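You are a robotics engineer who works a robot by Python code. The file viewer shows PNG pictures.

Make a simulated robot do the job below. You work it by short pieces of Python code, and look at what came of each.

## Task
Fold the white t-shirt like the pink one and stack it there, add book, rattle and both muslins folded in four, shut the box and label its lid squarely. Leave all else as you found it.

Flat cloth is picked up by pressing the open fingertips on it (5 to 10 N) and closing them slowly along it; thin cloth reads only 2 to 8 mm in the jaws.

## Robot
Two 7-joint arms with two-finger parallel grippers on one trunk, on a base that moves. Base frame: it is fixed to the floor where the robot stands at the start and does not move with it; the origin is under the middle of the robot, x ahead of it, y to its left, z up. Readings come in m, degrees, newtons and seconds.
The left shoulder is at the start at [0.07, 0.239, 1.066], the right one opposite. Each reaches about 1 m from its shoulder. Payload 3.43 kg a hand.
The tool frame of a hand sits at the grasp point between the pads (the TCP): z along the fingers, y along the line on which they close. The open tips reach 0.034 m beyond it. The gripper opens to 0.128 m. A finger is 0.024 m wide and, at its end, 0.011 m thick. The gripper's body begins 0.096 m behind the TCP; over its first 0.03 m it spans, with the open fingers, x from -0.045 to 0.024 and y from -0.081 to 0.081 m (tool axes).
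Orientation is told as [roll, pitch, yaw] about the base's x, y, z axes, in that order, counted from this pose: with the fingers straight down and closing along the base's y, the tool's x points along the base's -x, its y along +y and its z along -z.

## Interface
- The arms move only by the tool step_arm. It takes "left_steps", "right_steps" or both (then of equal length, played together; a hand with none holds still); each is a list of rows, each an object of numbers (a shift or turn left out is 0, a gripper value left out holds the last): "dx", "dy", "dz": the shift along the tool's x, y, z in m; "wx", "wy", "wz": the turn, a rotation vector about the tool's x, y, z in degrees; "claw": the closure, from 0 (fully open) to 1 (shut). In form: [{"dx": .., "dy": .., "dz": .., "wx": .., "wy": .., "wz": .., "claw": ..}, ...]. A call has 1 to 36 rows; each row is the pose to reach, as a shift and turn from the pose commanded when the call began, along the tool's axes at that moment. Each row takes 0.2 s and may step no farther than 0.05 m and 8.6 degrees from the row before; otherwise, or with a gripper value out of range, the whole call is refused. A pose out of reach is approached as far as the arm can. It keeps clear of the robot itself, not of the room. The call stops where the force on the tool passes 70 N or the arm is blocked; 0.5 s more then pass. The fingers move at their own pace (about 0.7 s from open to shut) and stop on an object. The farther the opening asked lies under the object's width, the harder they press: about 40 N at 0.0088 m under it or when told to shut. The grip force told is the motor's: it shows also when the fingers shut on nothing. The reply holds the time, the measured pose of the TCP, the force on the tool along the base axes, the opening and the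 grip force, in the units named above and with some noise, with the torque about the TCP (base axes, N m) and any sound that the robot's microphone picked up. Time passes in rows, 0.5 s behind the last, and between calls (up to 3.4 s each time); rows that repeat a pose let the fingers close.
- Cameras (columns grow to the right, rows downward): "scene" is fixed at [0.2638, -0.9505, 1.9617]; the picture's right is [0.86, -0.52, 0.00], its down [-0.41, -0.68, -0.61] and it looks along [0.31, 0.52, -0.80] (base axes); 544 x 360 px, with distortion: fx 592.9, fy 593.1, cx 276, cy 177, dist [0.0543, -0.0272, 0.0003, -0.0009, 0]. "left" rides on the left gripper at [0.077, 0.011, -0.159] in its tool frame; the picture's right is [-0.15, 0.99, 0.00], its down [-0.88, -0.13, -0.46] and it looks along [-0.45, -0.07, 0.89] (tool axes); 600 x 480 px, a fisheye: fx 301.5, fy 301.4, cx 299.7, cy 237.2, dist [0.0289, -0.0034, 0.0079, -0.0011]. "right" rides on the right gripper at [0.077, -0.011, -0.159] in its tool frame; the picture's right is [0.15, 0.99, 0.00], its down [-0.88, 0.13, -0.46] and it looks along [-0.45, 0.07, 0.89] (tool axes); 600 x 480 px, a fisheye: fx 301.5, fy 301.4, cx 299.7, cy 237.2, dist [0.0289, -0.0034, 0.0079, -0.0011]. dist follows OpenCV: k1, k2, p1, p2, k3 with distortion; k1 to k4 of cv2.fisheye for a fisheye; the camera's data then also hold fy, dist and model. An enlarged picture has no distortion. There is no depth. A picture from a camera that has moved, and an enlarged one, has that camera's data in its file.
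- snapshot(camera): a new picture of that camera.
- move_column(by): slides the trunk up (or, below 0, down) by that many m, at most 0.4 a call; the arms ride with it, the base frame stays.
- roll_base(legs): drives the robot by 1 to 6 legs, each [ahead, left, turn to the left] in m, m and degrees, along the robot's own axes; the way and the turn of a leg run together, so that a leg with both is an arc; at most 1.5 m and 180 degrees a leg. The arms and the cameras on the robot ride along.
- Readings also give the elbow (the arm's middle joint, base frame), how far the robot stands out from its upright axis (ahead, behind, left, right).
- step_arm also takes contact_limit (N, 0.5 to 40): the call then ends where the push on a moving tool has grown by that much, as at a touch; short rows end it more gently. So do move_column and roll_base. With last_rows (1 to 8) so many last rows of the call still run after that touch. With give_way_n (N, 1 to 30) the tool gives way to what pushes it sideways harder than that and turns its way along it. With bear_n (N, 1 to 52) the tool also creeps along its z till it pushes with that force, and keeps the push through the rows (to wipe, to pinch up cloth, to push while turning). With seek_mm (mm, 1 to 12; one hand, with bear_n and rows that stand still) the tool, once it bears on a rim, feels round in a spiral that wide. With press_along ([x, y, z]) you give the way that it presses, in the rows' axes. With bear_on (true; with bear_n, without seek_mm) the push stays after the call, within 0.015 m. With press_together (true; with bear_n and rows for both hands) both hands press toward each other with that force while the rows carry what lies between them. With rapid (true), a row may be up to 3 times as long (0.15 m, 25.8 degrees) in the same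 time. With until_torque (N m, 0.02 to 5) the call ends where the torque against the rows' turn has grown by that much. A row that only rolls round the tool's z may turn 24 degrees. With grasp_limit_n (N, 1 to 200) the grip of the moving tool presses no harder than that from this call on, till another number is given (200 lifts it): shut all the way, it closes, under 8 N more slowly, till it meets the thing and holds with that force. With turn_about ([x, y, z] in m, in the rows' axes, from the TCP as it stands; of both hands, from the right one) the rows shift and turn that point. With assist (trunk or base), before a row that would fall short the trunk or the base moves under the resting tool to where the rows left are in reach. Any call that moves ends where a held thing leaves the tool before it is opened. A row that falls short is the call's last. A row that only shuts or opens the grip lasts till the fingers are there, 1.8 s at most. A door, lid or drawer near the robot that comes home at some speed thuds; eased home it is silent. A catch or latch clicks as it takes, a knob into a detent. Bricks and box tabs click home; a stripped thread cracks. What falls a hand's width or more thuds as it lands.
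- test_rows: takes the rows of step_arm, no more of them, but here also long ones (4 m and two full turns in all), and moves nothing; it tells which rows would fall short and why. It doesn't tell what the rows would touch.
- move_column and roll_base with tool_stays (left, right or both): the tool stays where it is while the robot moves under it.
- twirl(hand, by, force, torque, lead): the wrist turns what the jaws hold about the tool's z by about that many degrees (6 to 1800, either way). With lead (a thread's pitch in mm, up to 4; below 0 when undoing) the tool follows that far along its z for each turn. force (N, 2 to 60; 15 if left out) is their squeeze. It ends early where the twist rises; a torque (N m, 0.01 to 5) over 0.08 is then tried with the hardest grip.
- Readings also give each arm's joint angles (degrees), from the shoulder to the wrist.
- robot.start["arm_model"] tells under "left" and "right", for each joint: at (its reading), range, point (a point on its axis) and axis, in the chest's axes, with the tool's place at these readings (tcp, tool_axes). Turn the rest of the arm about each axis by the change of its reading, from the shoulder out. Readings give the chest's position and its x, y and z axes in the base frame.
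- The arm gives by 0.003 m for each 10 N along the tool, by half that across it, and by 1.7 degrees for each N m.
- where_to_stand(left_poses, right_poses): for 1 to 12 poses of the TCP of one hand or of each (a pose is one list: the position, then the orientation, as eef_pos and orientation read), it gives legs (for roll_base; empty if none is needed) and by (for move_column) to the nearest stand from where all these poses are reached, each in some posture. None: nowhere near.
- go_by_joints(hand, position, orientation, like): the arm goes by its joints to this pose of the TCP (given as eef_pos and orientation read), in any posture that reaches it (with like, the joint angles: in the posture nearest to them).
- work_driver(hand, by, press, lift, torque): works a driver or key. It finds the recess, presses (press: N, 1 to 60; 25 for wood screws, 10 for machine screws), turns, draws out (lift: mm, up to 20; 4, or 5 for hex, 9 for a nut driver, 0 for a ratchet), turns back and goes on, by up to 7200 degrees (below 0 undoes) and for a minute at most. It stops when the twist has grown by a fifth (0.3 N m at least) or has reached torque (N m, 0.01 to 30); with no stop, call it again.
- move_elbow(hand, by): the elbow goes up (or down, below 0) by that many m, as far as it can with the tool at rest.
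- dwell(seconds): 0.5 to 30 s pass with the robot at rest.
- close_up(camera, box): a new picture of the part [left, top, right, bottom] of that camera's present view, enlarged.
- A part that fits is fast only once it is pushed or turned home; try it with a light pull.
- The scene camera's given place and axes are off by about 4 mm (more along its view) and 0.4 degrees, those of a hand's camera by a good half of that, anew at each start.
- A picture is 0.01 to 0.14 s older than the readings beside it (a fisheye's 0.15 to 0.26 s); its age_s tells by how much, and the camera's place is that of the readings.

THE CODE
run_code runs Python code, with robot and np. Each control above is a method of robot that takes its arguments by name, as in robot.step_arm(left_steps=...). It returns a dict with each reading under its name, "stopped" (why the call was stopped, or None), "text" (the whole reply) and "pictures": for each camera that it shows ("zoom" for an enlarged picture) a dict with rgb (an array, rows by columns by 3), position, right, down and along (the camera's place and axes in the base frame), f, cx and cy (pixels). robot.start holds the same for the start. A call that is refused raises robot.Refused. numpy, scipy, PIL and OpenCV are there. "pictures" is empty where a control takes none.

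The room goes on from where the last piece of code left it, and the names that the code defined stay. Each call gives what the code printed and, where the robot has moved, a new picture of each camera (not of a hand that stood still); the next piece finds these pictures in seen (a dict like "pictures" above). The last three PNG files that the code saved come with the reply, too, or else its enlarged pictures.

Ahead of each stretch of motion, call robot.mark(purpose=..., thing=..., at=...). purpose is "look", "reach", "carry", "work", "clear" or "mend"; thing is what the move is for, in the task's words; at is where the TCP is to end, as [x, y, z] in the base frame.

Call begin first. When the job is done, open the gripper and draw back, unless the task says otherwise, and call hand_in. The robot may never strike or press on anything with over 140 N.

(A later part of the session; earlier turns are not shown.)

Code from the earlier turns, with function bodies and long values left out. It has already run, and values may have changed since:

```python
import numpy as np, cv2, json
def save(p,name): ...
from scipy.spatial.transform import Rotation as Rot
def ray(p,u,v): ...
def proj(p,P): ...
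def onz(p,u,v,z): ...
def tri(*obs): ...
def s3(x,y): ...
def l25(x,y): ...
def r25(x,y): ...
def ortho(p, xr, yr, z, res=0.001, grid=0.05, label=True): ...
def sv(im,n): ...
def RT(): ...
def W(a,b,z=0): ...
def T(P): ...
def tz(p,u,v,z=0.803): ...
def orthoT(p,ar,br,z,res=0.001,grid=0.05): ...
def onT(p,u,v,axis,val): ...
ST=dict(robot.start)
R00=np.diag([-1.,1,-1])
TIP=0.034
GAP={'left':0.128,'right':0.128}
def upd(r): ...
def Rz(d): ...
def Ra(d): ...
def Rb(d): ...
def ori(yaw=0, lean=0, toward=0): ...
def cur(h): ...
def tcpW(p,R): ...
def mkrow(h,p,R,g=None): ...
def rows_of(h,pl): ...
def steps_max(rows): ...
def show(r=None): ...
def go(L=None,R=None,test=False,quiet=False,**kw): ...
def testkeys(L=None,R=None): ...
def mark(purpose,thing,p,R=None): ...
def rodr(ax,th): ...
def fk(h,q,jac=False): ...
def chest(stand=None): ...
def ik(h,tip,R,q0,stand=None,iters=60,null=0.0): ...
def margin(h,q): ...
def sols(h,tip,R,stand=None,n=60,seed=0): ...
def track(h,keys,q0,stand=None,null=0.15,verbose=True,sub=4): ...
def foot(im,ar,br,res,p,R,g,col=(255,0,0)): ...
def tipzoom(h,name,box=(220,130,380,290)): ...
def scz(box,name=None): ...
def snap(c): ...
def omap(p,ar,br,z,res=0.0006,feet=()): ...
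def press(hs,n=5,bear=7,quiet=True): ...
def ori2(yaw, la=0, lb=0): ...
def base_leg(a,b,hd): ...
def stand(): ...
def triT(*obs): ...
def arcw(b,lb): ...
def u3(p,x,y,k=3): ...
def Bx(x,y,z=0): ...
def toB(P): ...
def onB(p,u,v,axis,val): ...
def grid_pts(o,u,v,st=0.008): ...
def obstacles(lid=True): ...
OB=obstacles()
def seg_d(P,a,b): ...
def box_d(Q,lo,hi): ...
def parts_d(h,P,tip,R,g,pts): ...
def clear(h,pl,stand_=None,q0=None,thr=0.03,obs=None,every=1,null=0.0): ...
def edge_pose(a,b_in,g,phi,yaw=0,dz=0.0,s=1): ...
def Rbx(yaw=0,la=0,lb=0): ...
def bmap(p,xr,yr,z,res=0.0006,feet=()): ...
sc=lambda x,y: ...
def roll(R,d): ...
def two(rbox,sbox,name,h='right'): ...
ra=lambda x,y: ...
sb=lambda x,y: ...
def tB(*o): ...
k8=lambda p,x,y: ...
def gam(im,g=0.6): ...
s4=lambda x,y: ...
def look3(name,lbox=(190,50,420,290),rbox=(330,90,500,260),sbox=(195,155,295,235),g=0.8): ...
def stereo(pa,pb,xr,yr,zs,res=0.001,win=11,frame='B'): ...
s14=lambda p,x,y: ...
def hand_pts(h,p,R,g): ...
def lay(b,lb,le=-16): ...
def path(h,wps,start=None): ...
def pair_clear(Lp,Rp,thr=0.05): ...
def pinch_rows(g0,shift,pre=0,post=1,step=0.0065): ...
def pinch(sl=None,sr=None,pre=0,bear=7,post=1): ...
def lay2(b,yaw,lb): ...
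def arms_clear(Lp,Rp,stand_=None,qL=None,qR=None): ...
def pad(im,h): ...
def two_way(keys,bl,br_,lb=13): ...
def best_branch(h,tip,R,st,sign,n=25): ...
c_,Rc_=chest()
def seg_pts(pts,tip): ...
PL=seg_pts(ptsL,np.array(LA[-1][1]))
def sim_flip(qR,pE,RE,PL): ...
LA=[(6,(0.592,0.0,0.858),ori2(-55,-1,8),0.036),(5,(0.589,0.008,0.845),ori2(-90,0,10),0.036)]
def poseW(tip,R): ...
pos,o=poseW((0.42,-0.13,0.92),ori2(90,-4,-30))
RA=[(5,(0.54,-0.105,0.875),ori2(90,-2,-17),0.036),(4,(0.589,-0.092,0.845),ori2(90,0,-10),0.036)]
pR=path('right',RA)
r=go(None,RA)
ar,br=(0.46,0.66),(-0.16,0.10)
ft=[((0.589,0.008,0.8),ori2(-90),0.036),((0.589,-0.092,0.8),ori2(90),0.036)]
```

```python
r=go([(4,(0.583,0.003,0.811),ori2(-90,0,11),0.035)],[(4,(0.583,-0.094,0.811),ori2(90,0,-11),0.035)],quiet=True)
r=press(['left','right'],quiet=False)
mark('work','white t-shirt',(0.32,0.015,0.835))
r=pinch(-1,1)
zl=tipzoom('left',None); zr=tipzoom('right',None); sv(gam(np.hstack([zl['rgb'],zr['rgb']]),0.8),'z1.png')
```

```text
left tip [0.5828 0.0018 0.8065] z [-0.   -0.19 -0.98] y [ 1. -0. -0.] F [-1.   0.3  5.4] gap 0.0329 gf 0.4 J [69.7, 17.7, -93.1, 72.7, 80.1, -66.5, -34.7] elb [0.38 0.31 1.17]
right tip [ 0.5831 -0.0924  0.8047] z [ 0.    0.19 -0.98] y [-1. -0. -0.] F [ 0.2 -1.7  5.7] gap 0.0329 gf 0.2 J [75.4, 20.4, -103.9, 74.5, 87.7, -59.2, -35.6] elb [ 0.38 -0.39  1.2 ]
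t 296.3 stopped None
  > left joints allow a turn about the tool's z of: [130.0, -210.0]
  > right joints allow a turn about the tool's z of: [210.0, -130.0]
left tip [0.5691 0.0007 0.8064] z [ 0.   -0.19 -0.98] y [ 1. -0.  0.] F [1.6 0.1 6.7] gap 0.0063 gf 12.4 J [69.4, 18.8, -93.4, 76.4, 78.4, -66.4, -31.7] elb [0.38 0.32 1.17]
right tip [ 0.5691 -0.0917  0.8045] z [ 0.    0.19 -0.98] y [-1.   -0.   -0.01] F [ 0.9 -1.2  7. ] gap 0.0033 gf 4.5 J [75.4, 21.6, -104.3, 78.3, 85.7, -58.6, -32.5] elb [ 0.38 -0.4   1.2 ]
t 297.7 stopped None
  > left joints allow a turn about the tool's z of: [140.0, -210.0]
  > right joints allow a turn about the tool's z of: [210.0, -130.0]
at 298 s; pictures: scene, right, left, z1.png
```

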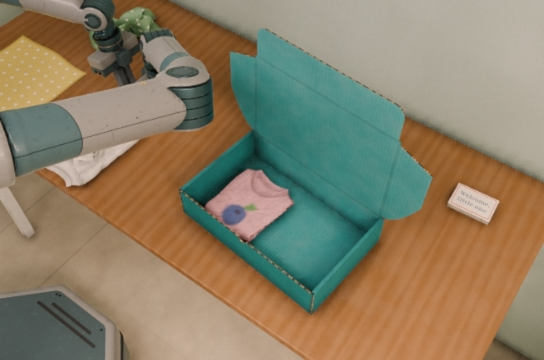

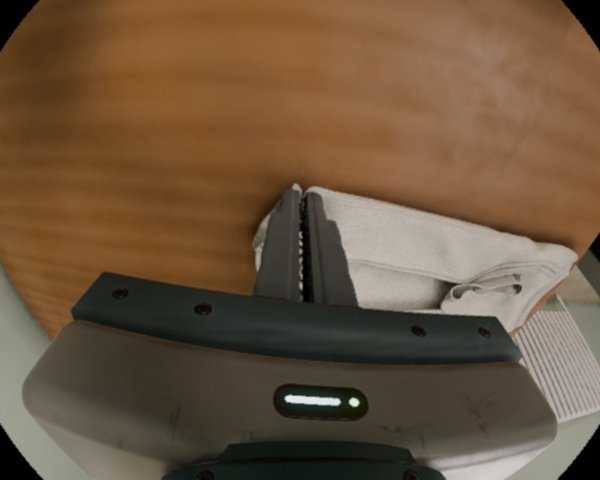

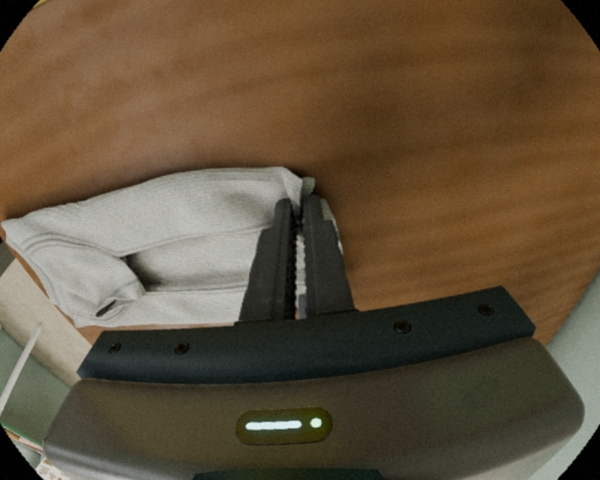

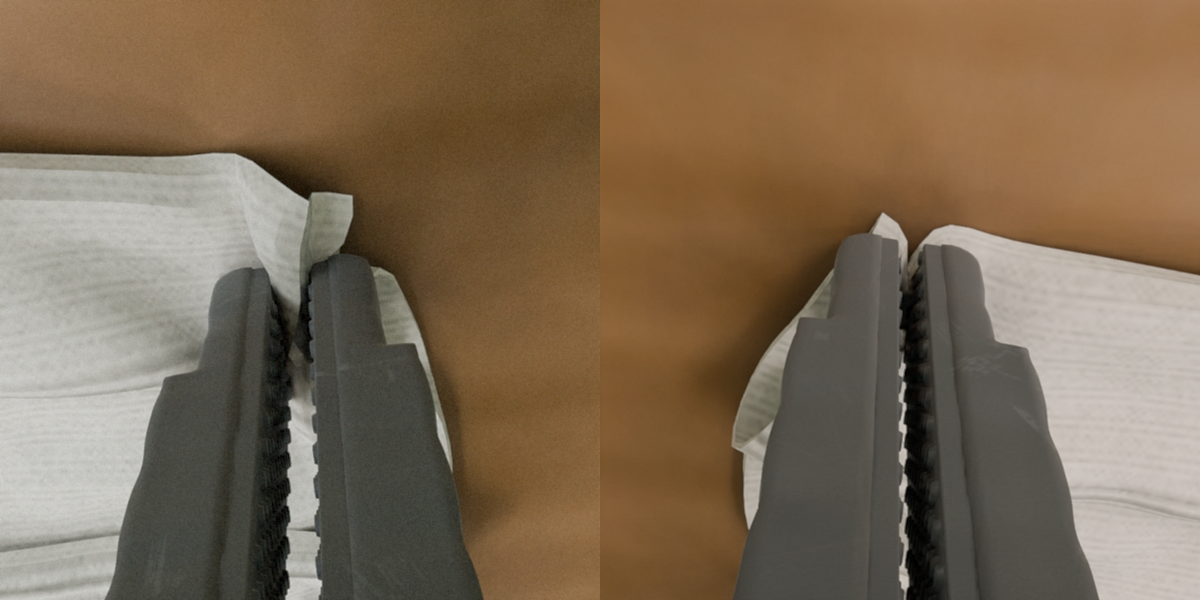

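```python
GAP['left']=GAP['right']=0.0001
def mir(keys,bl,br_,lb=11):
    L=[(n,(a,bl if np.isscalar(bl) else bl[i],z),ori2(-90,la,lb),g) for i,(n,a,z,la,g) in enumerate(keys)]
    R=[(n,(a,br_ if np.isscalar(br_) else br_[i],z),ori2(90,la,-lb),g) for i,(n,a,z,la,g) in enumerate(keys)]
    return L,R
Lw,Rw=mir([(5,0.548,0.848,-3,0.0),(5,0.495,0.892,-9,None)],[0.008,0.016],[-0.090,-0.088])
r=go(Lw,Rw)
a_=robot.close_up(camera='left',box=[120,110,400,390])['pictures']['zoom']; b_=robot.close_up(camera='right',box=[200,110,480,390])['pictures']['zoom']; c_z=scz((30,70,190,190))
sv(gam(np.hstack([a_['rgb'],b_['rgb'],pad(c_z['rgb'],600)]),0.8),'z1.png')
```

```text
left tip [0.4942 0.0163 0.8878] z [ 0.15 -0.19 -0.97] y [0.99 0.   0.15] F [-0.2 -0.7 -0.5] gap 0.0063 gf 12.1 J [74.2, 29.2, -94.7, 107.8, 65.6, -70.3, -8.9] elb [0.36 0.39 1.2 ]
right tip [ 0.4944 -0.0882  0.89  ] z [ 0.15  0.19 -0.97] y [-0.99  0.   -0.15] F [ 0.  -0.8  0.1] gap 0.0022 gf 40.6 J [82.6, 29.5, -105.8, 108.5, 69.3, -62.0, -6.0] elb [ 0.37 -0.45  1.25]
t 301.0 stopped None
  > left joints allow a turn about the tool's z of: [180.0, -220.0]
  > right joints allow a turn about the tool's z of: [220.0, -180.0]
at 301 s; pictures: scene, right, left, z1.png
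```

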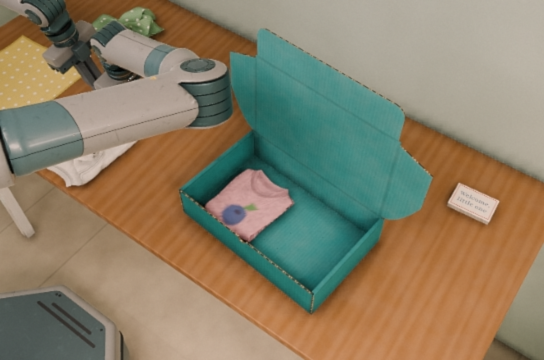

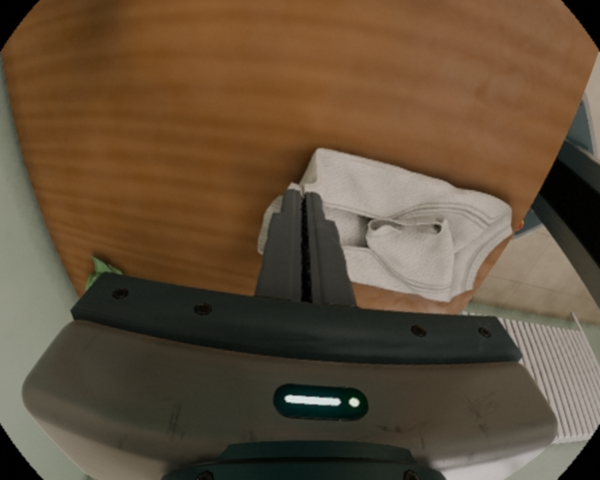

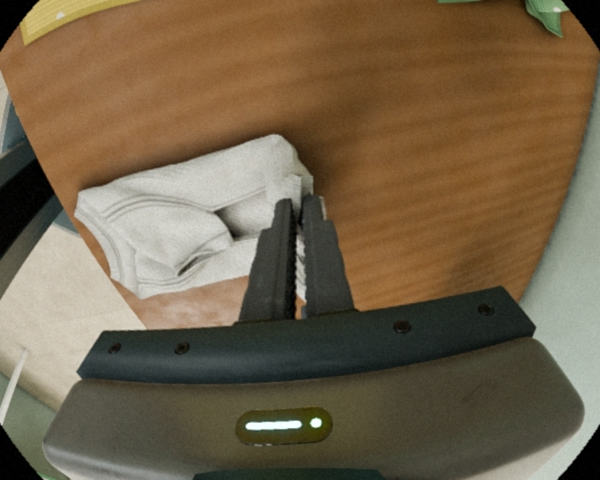

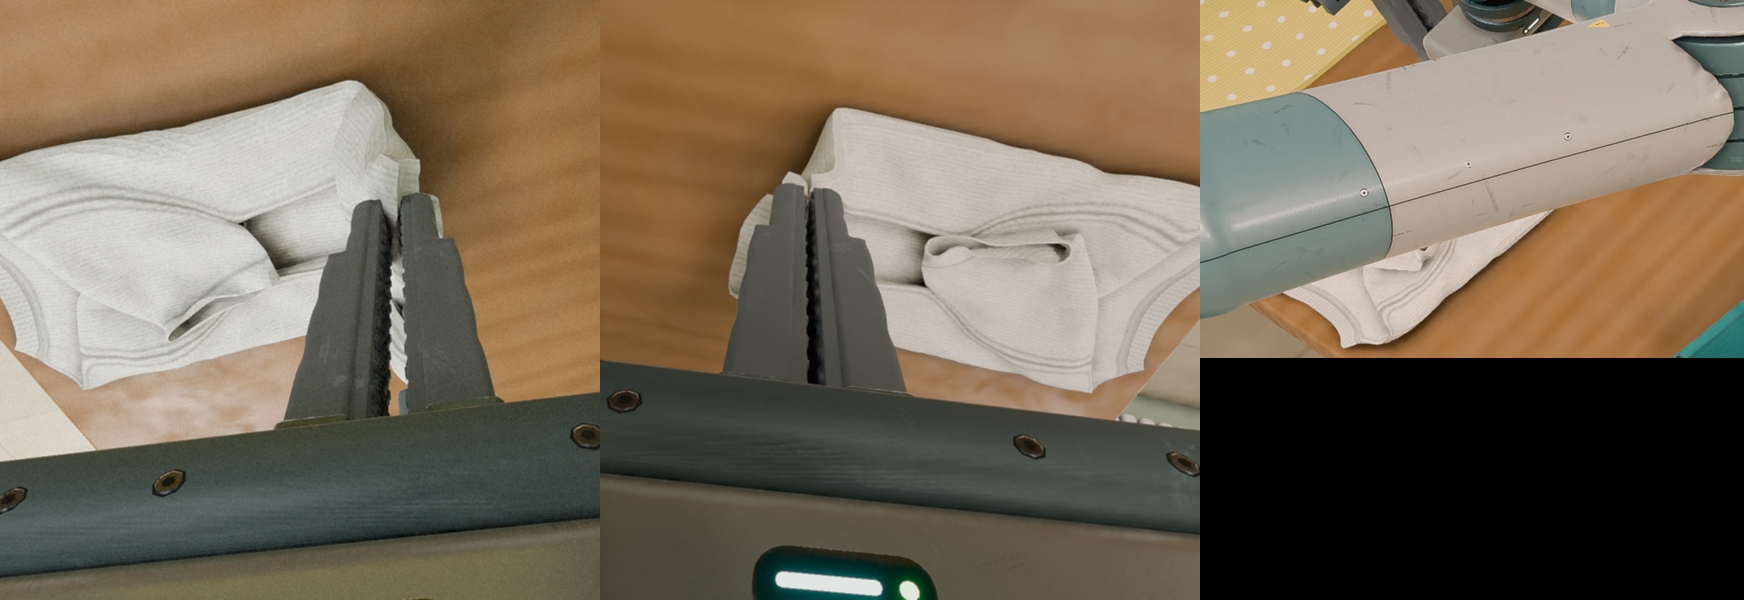

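```python
Lw,Rw=mir([(4,0.432,0.905,-16,None),(4,0.365,0.881,-25,None),(4,0.325,0.836,-33,None)],[0.021,0.025,0.027],[-0.085,-0.083,-0.083],lb=10)
pL=path('left',Lw); pR=path('right',Rw); clear('left',pL,every=4); clear('right',pR,every=4); arms_clear(pL,pR)
go(Lw,Rw,test=True)
Lw2,Rw2=mir([(4,0.432,0.905,-16,None),(4,0.365,0.881,-25,None),(4,0.325,0.836,-33,None),(3,0.318,0.845,-33,0.02),(3,0.295,0.856,-25,0.028),(4,0.315,0.86,-5,0.04)],0.027,-0.083,lb=10)
go(Lw2,Rw2,test=True)
```

```text
left ikerr 0.0 margin(deg,joint,row) (6, 4, 11) qend [  57.   28. -113.  138.    9.  -94.   23.] elb [0.31 0.38 1.09] | {}
right ikerr 0.0 margin(deg,joint,row) (6, 4, 11) qend [  64.   24. -121.  138.   10.  -93.   31.] elb [ 0.34 -0.42  1.12] | {}
arm-arm (0.022, 'Lhand', 'block', 4)
{'left_steps': (12, (np.float64(0.0204), np.float64(2.25))), 'right_steps': (12, (np.float64(0.0203), np.float64(2.25)))}
every row is in reach
{'left_steps': (22, (np.float64(0.0203), np.float64(5.0))), 'right_steps': (22, (np.float64(0.0203), np.float64(5.0)))}
every row is in reach
at 301 s; pictures: scene
```

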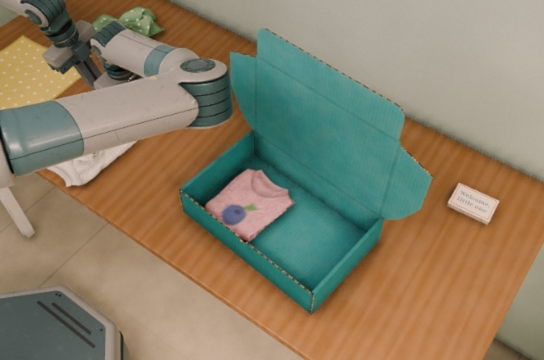

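```python
r=go(Lw,Rw)
ar,br=(0.22,0.50),(-0.16,0.10)
sv(np.hstack([omap(snap('left'),ar,br,0.812,0.0004),omap(snap('right'),ar,br,0.812,0.0004)]),'o1.png')
a_=robot.close_up(camera='left',box=[190,60,450,320])['pictures']['zoom']; b_=robot.close_up(camera='right',box=[150,60,410,320])['pictures']['zoom']
sv(gam(np.hstack([a_['rgb'],b_['rgb']]),0.8),'z1.png'); print(stand())
```

```text
left tip [0.3251 0.0267 0.8356] z [ 0.54 -0.18 -0.83] y [ 0.84 -0.    0.54] F [-0.2  0.4 -1.2] gap 0.0048 gf 40.7 J [56.3, 28.1, -112.3, 138.0, 8.0, -94.3, 22.1] elb [0.31 0.38 1.09]
right tip [ 0.3246 -0.0829  0.8347] z [ 0.53  0.17 -0.83] y [-0.84 -0.   -0.54] F [ 0.4  0.2 -0.3] gap 0.0019 gf 39.7 J [63.9, 24.2, -120.9, 137.8, 10.1, -92.9, 31.3] elb [ 0.34 -0.42  1.12]
t 304.3 stopped None
  > left joints allow a turn about the tool's z of: [230.0, -250.0]
  > right joints allow a turn about the tool's z of: [250.0, -230.0]
(array([-0.081, -0.03 ]), 0.0, 1.3142)
at 305 s; pictures: scene, right, left, o1.png, z1.png
```

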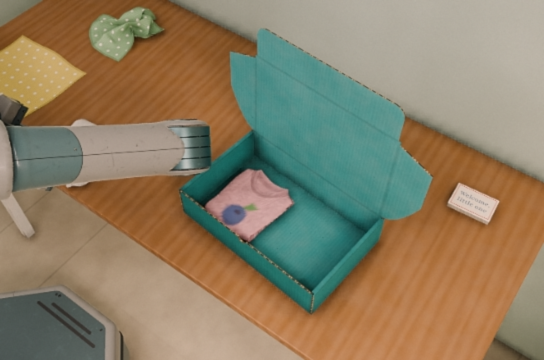

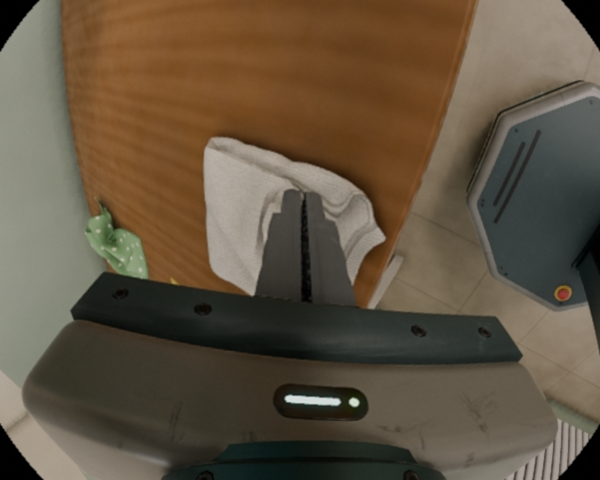

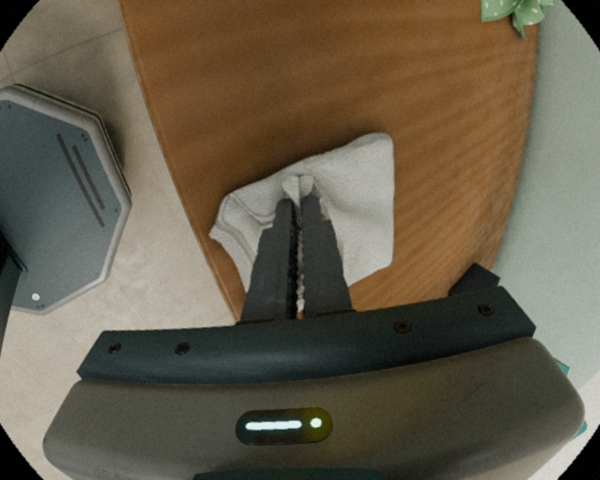

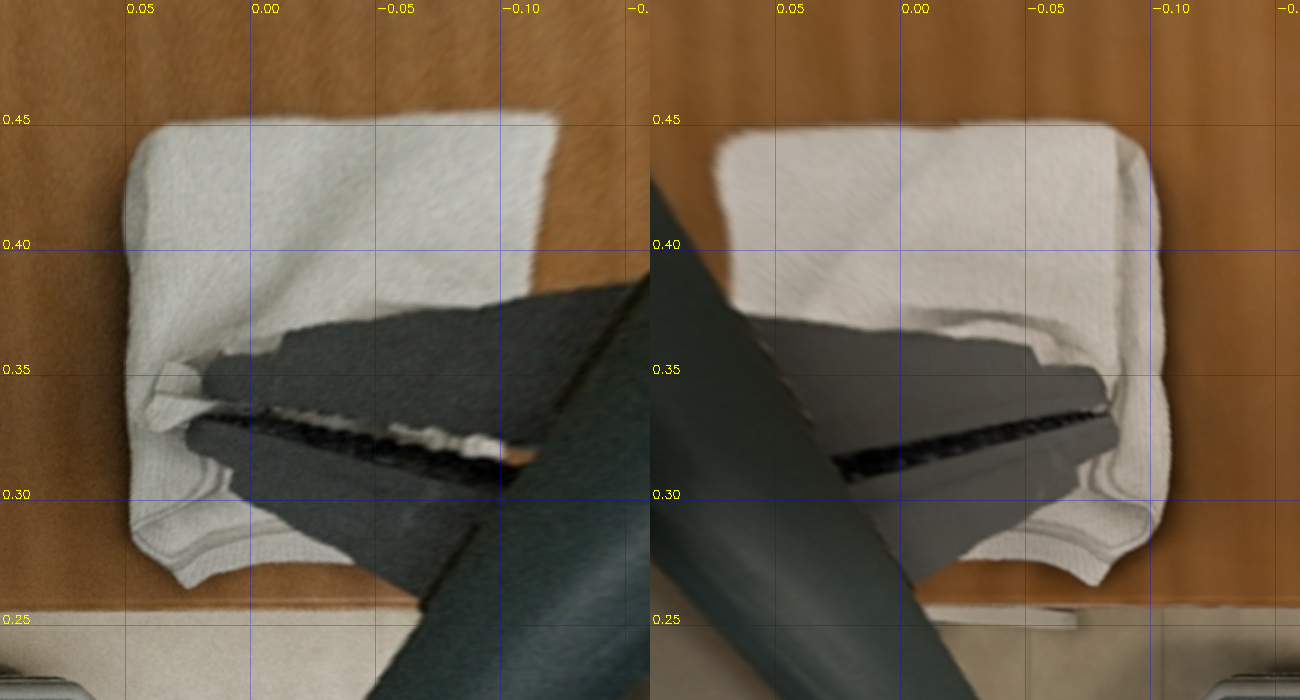

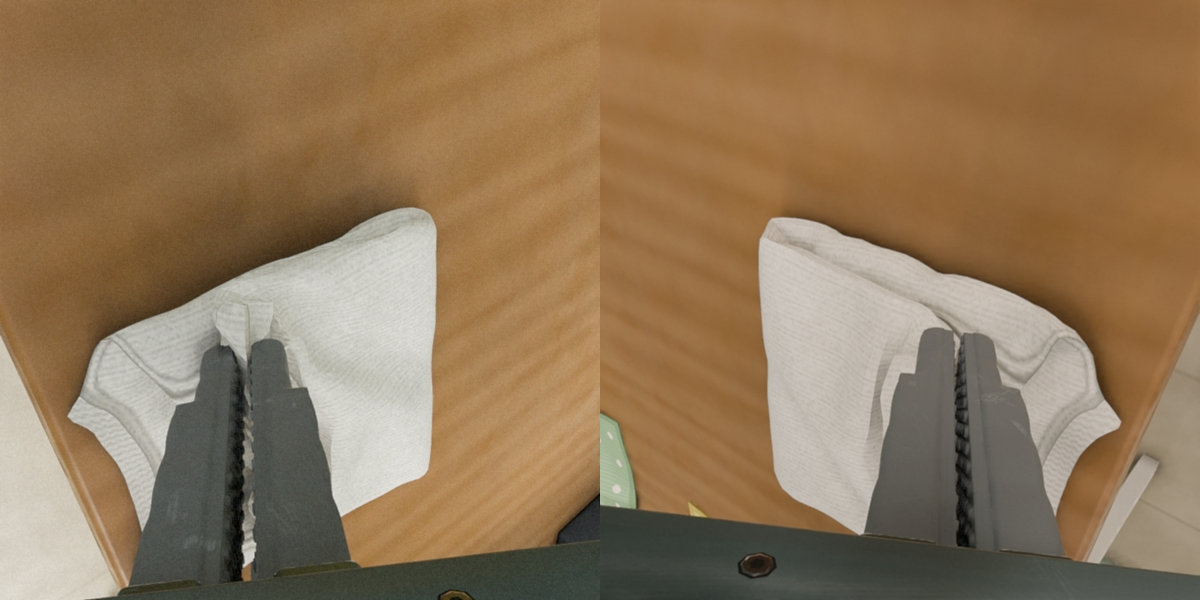

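```python
mark('clear','white t-shirt',(0.315,0.027,0.862))
Lw,Rw=mir([(3,0.317,0.846,-33,0.02),(3,0.295,0.858,-26,0.028),(4,0.315,0.864,-8,0.042)],0.027,-0.083,lb=10)
r=go(Lw,Rw)
pl=snap('left'); pr=snap('right')
sv(np.hstack([omap(pl,ar,br,0.812,0.0004),omap(pr,ar,br,0.812,0.0004)]),'o1.png')
a_=robot.close_up(camera='left',box=[210,70,450,310])['pictures']['zoom']; b_=robot.close_up(camera='right',box=[150,70,390,310])['pictures']['zoom']
sv(gam(np.hstack([a_['rgb'],b_['rgb']]),1.0),'z1.png')
```

```text
left tip [0.3151 0.0268 0.8647] z [ 0.14 -0.18 -0.97] y [ 0.99 -0.    0.14] F [-1.   0.5 -0.1] gap 0.0418 gf 0.1 J [65.1, 31.6, -99.2, 134.5, 48.7, -81.9, 14.6] elb [0.33 0.41 1.15]
right tip [ 0.3152 -0.0832  0.8642] z [ 0.15  0.18 -0.97] y [-0.99  0.   -0.15] F [-1.3 -1.2 -0.1] gap 0.0422 gf 0.0 J [73.3, 29.3, -108.9, 134.4, 48.6, -75.4, 21.5] elb [ 0.36 -0.45  1.19]
t 307.2 stopped None
  > left joints allow a turn about the tool's z of: [230.0, -190.0]
  > right joints allow a turn about the tool's z of: [190.0, -230.0]
at 307 s; pictures: scene, right, left, o1.png, z1.png
```

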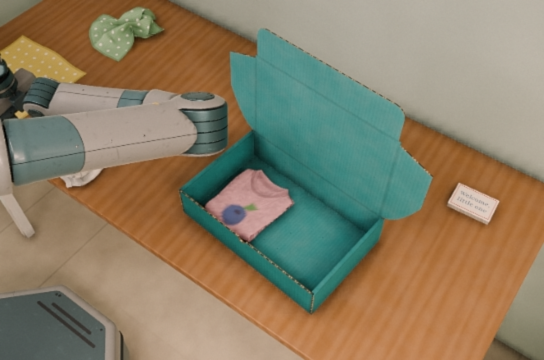

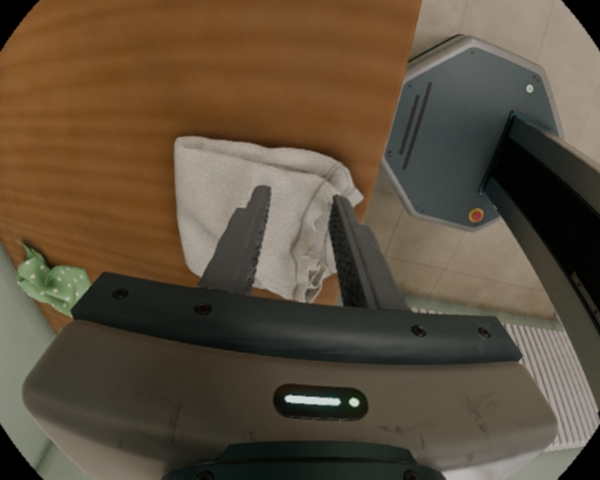

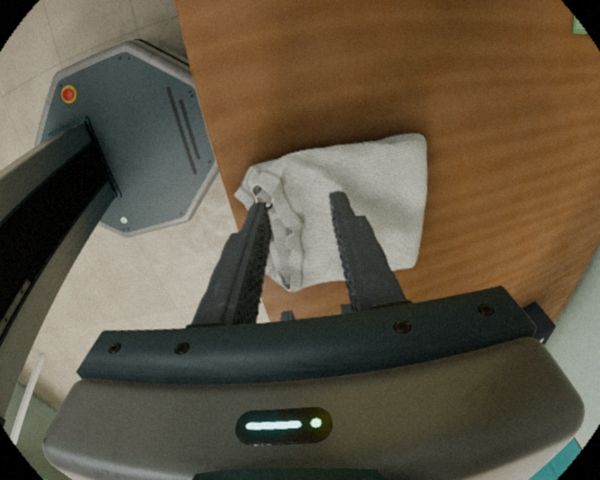

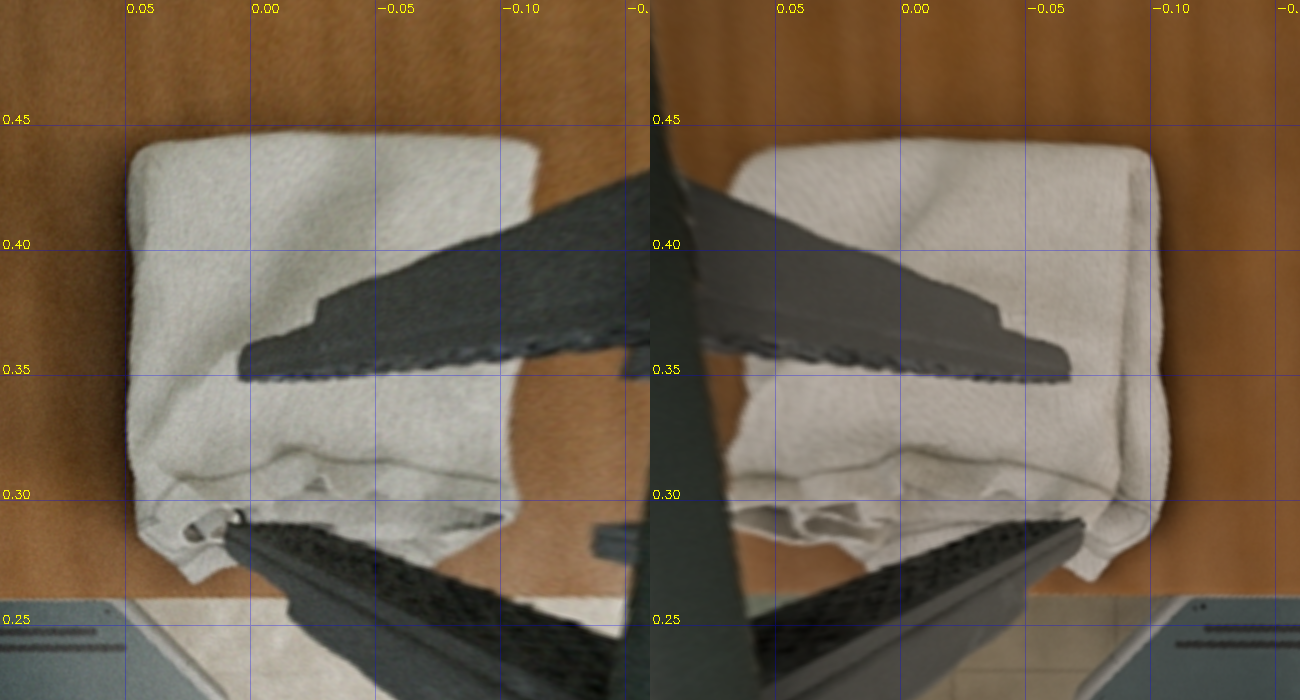

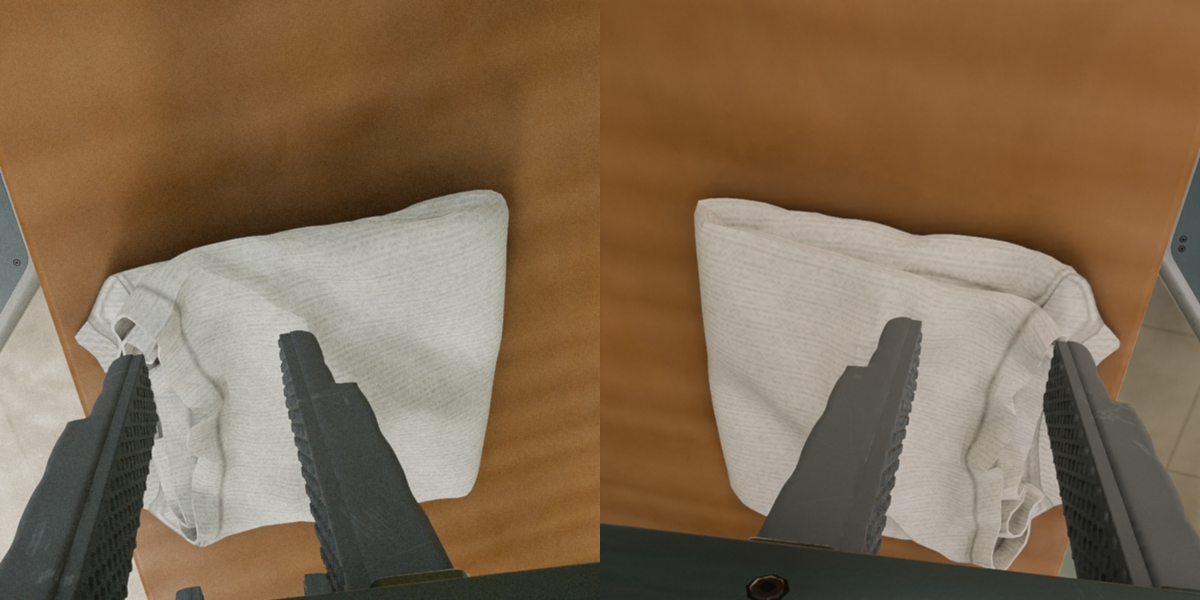

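```python
mark('work','white t-shirt',(0.27,0.025,0.81))
Lw,Rw=mir([(4,0.327,0.835,-2,0.012),(3,0.327,0.812,0,0.012)],0.025,-0.076,lb=10)
r=go(Lw,Rw,quiet=True)
r=press(['left','right'],n=3,bear=4,quiet=False)
pL0,RL0=cur('left'); pR0,RR0=cur('right')
r=go([(8,pL0+[-0.058,0,0],None,None)],[(8,pR0+[-0.058,0,0],None,None)],bear_n=4)
ar,br=(0.18,0.46),(-0.16,0.10)
pl=snap('left'); pr=snap('right')
sv(np.hstack([omap(pl,ar,br,0.808,0.0004),omap(pr,ar,br,0.808,0.0004)]),'o1.png')
a_=robot.close_up(camera='left',box=[200,70,440,310])['pictures']['zoom']; b_=robot.close_up(camera='right',box=[160,70,400,310])['pictures']['zoom']
sv(gam(np.hstack([a_['rgb'],b_['rgb']]),1.0),'z1.png')
```

```text
left tip [0.3267 0.0255 0.8124] z [ 0.   -0.18 -0.98] y [1. 0. 0.] F [0.3 0.7 3.4] gap 0.0118 gf 0.1 J [62.6, 31.6, -99.2, 122.9, 56.2, -73.9, 5.4] elb [0.32 0.41 1.13]
right tip [ 0.3269 -0.0756  0.8111] z [-0.    0.17 -0.99] y [-1.  0.  0.] F [-0.9 -0.7  1.5] gap 0.0118 gf 0.0 J [71.3, 28.2, -109.9, 122.0, 57.7, -66.1, 11.5] elb [ 0.36 -0.44  1.18]
t 310.2 stopped None
  > left joints allow a turn about the tool's z of: [210.0, -200.0]
  > right joints allow a turn about the tool's z of: [200.0, -210.0]
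left tip [0.2698 0.0254 0.8114] z [ 0.   -0.17 -0.99] y [1.   0.01 0.  ] F [0.5 0.6 3.9] gap 0.0118 gf 0.1 J [59.2, 31.3, -100.8, 130.3, 50.2, -78.3, 12.9] elb [0.31 0.4  1.11]
right tip [ 0.2691 -0.0752  0.8087] z [ 0.    0.17 -0.98] y [-1.  0.  0.] F [ 0.6 -1.4  3.4] gap 0.0122 gf 0.1 J [67.4, 27.8, -111.0, 129.6, 50.4, -71.0, 19.8] elb [ 0.35 -0.44  1.15]
t 312.4 stopped None
  > left joints allow a turn about the tool's z of: [220.0, -200.0]
  > right joints allow a turn about the tool's z of: [200.0, -220.0]
at 313 s; pictures: scene, right, left, o1.png, z1.png
```

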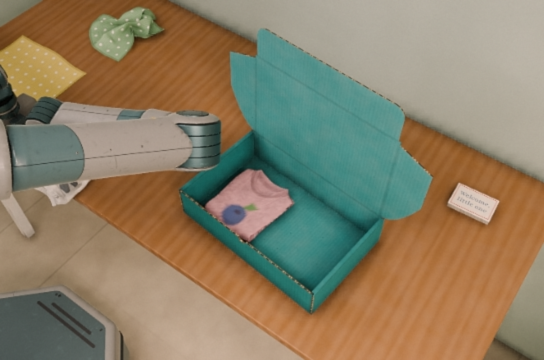

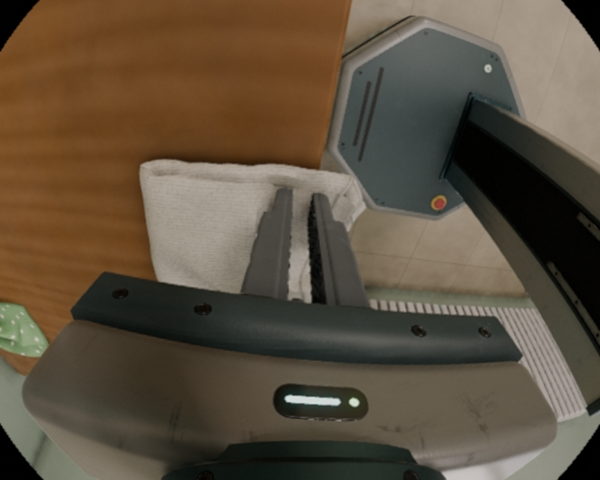

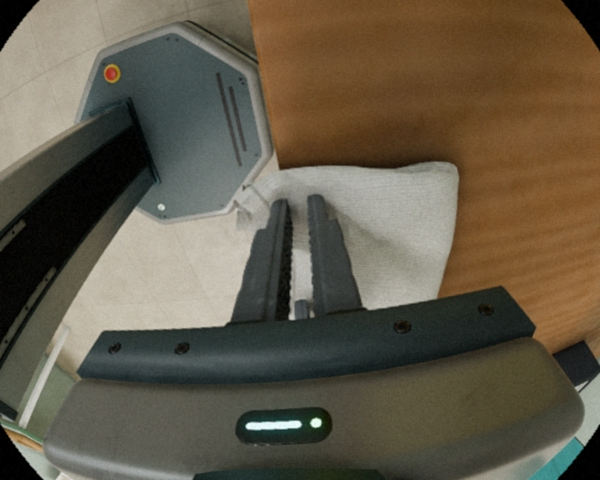

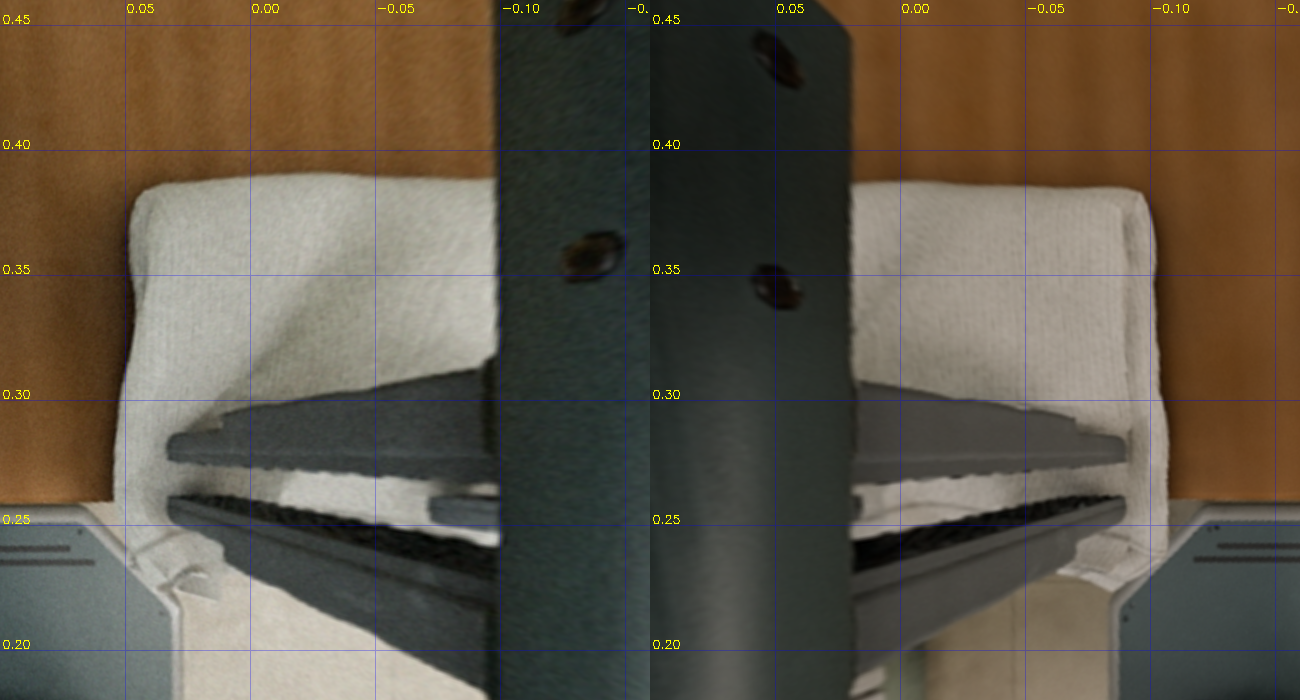

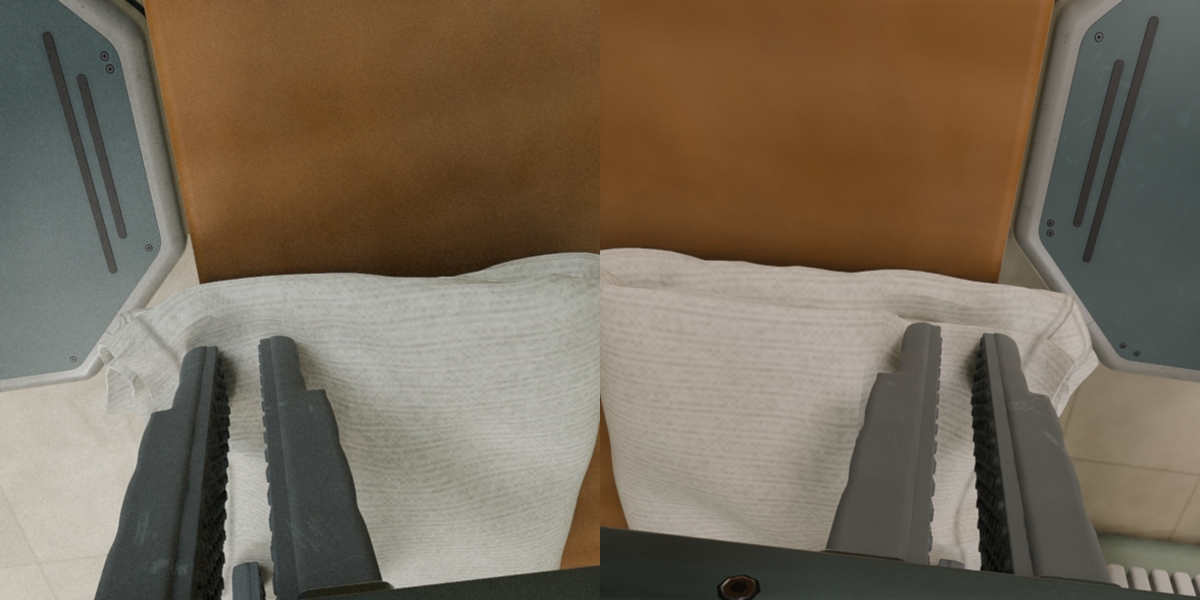

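```python
mark('reach','white t-shirt',(0.255,0.025,0.808),ori2(-90,-55,10))
Lw,Rw=mir([(3,0.275,0.85,2,0.03)],0.027,-0.081,lb=10)
r=go(Lw,Rw,quiet=True)
r=upd(robot.roll_base(legs=[base_leg(-0.225,-0.03,0)])); show(r); print(stand())
def lowtip(a,z,la,g):
    # centre tip from the lower finger's inner tip edge (a,z)
    ph=np.radians(-la); return a+g/2*np.cos(ph), z+g/2*np.sin(ph)
K=[(7,0.175,0.755,-45,0.10),(5,0.249,0.752,-58,0.10),(4,0.251,0.782,-58,0.065),(4,0.251,0.800,-58,0.022),(3,0.251,0.803,-58,0.0)]
keys=[(n,*lowtip(a,z,la,g),la,g) for n,a,z,la,g in K]; print(np.round(keys,3))
Lw,Rw=mir(keys,0.027,-0.081,lb=9)
pL=path('left',Lw); pR=path('right',Rw); clear('left',pL,every=4); clear('right',pR,every=4); arms_clear(pL,pR)
go(Lw,Rw,test=True)
pl=snap('left'); pr=snap('right')
a_=robot.close_up(camera='left',box=[330,100,570,340])['pictures']['zoom']; b_=robot.close_up(camera='right',box=[30,90,270,330])['pictures']['zoom']
sv(gam(np.hstack([a_['rgb'],b_['rgb']]),1.0),'z1.png')
```

```text
left tip [0.1311 0.027  0.849 ] z [-0.04 -0.17 -0.98] y [ 1.   -0.   -0.04] F [-0.9 -0.3  0.2] gap 0.03 gf 0.0 J [62.9, 31.9, -97.8, 132.2, 58.1, -79.5, 12.1] elb [0.18 0.41 1.14]
right tip [ 0.132  -0.0815  0.849 ] z [-0.04  0.17 -0.98] y [-1.    0.    0.04] F [-0.3 -1.2  0.6] gap 0.03 gf 0.0 J [71.9, 29.2, -108.2, 131.8, 58.9, -71.5, 18.1] elb [ 0.21 -0.45  1.18]
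t 316.8 stopped None
(array([-0.228, -0.034]), -0.1, 1.3129)
[[  7.      0.21    0.79  -45.      0.1  ]
 [  5.      0.275   0.794 -58.      0.1  ]
 [  4.      0.268   0.81  -58.      0.065]
 [  4.      0.257   0.809 -58.      0.022]
 [  3.      0.251   0.803 -58.      0.   ]]
left ikerr 0.0 margin(deg,joint,row) (9, 4, 3) qend [  49.   26. -119.  122.  -24.  -94.   22.] elb [0.14 0.37 1.04] | {}
right ikerr 0.0 margin(deg,joint,row) (9, 4, 2) qend [  56.   21. -128.  122.  -20.  -98.   32.] elb [ 0.17 -0.4   1.07] | {}
arm-arm (0.019, 'Lhand', 'block', 23)
{'left_steps': (23, (np.float64(0.0161), np.float64(6.77))), 'right_steps': (23, (np.float64(0.0161), np.float64(6.77)))}
every row is in reach
at 317 s; pictures: scene, right, left, z1.png
```

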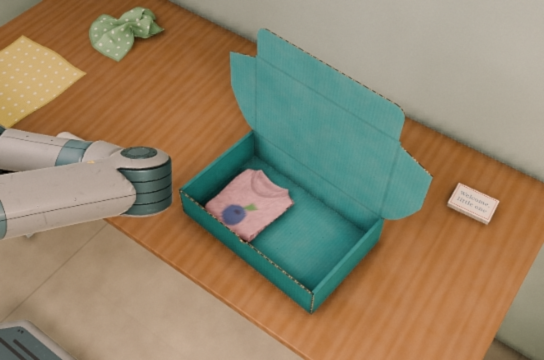

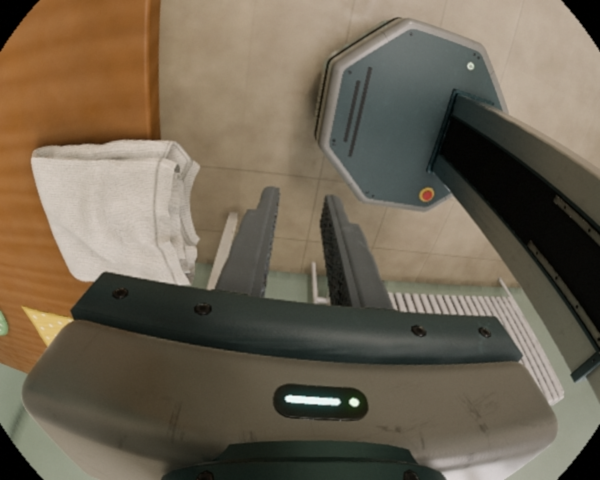

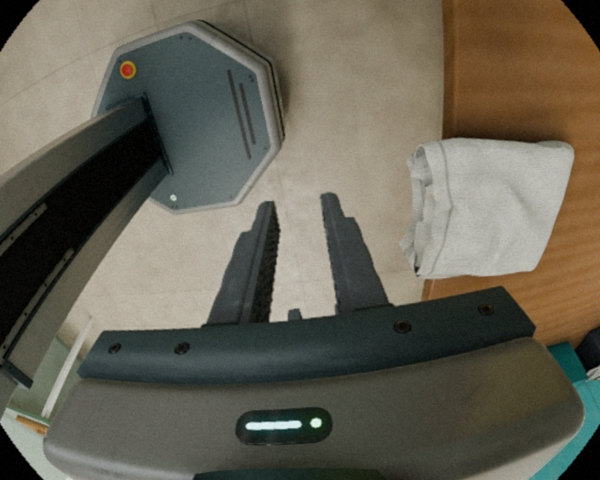

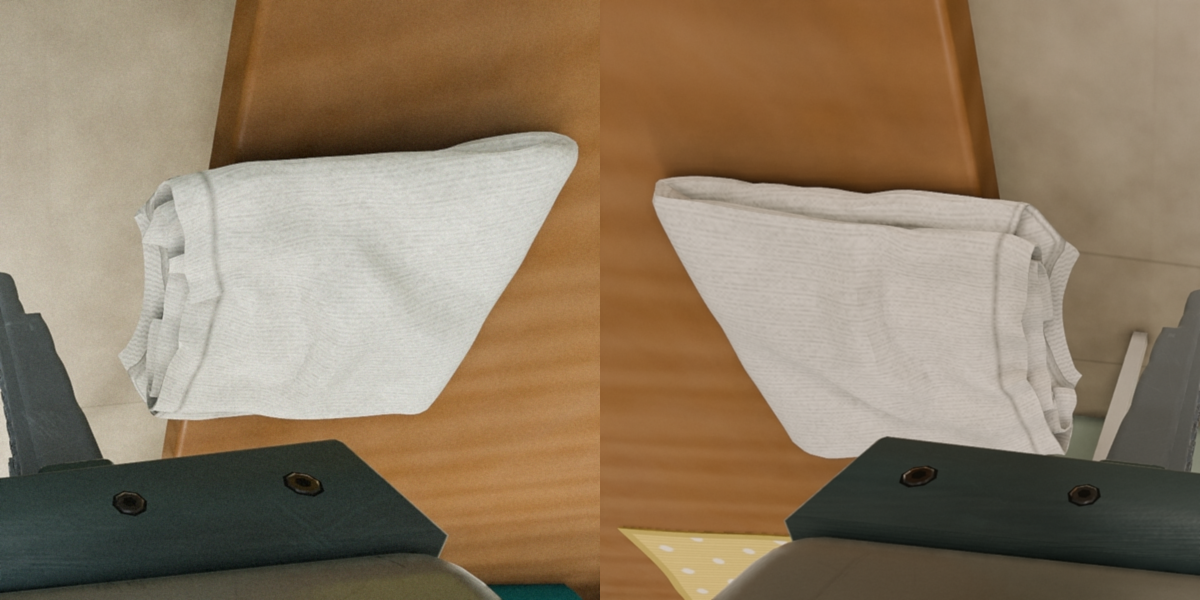

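```python
print('neck R',triT((a_,119,358),(b_,479,253)))
print('neck L',triT((a_,136,217),(b_,482,376)))
print('hem mid',triT((a_,186,302),(b_,428,378)))
print('edge L',tz(a_,262,10,0.80),tz(a_,240,150,0.80),'low',[tz(a_,236,0,z) for z in(0.78,0.77,0.76)])
print('edge R',tz(b_,342,10,0.80),tz(b_,376,180,0.80),'low',[tz(b_,368,0,z) for z in(0.78,0.77,0.76)])
print('side L',tz(a_,260,160,0.805),'side R',tz(b_,340,196,0.805), 'hem L corner',tz(a_,172,181,0.808),'hem R corner',tz(b_,437,247,0.808))
```

```text
neck R (array([ 0.222 , -0.0727,  0.7791]), [0.0021, 0.0021])
neck L (array([0.2278, 0.0177, 0.771 ]), [0.0021, 0.0021])
hem mid (array([ 0.2435, -0.0117,  0.8134]), [0.0013, 0.0013])
edge L [0.261  0.1075 0.8   ] [0.2632 0.056  0.8   ] low [array([0.2597, 0.11  , 0.78  ]), array([0.2641, 0.109 , 0.77  ]), array([0.2686, 0.1079, 0.76  ])]
edge R [ 0.2575 -0.1725  0.8   ] [ 0.2566 -0.1116  0.8   ] low [array([ 0.2562, -0.1757,  0.78  ]), array([ 0.2606, -0.1751,  0.77  ]), array([ 0.2649, -0.1746,  0.76  ])]
side L [0.2701 0.0522 0.805 ] side R [ 0.2711 -0.1041  0.805 ] hem L corner [0.2326 0.0493 0.808 ] hem R corner [ 0.2307 -0.0871  0.808 ]
at 317 s; pictures: none, as the robot has not moved
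```

```python
K=[(7,0.165,0.748,-47,0.112),(5,0.249,0.738,-58,0.118),(4,0.251,0.770,-58,0.075),(4,0.251,0.796,-58,0.040),(3,0.251,0.805,-58,0.016),(2,0.252,0.809,-58,0.0),(2,0.252,0.809,-58,0.0)]
keys=[(n,*lowtip(a,z,la,g),la,g) for n,a,z,la,g in K]
Lw,Rw=mir(keys,0.027,-0.078,lb=9.5)
pL=path('left',Lw); pR=path('right',Rw); arms_clear(pL,pR)
print('lower tip a max',max((p-R[:,1]*g/2)[0] for p,R,g in pL))
r=go(Lw,Rw)
a_=robot.close_up(camera='left',box=[200,70,440,310])['pictures']['zoom']; b_=robot.close_up(camera='right',box=[160,70,400,310])['pictures']['zoom']
sv(gam(np.hstack([a_['rgb'],b_['rgb']]),1.0),'z1.png')
```

```text
arm-arm (0.018, 'Lhand', 'block', 7)
lower tip a max 0.252
left tip [0.2518 0.0268 0.8096] z [ 0.84 -0.17 -0.52] y [ 0.53 -0.    0.85] F [ 1.2  0.9 -0.2] gap 0.0089 gf 9.1 J [49.5, 26.8, -118.5, 123.6, -24.5, -94.1, 21.6] elb [0.13 0.38 1.04]
right tip [ 0.2518 -0.0779  0.81  ] z [ 0.84  0.16 -0.52] y [-0.53  0.   -0.85] F [ 1.1 -0.9  2.2] gap 0.0056 gf 39.3 J [52.0, 24.2, -121.6, 123.2, -22.6, -96.1, 24.8] elb [ 0.15 -0.42  1.05]
t 322.3 stopped None
  > left joints allow a turn about the tool's z of: [220.0, -250.0]
  > right joints allow a turn about the tool's z of: [250.0, -220.0]
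at 322 s; pictures: scene, right, left, z1.png
```

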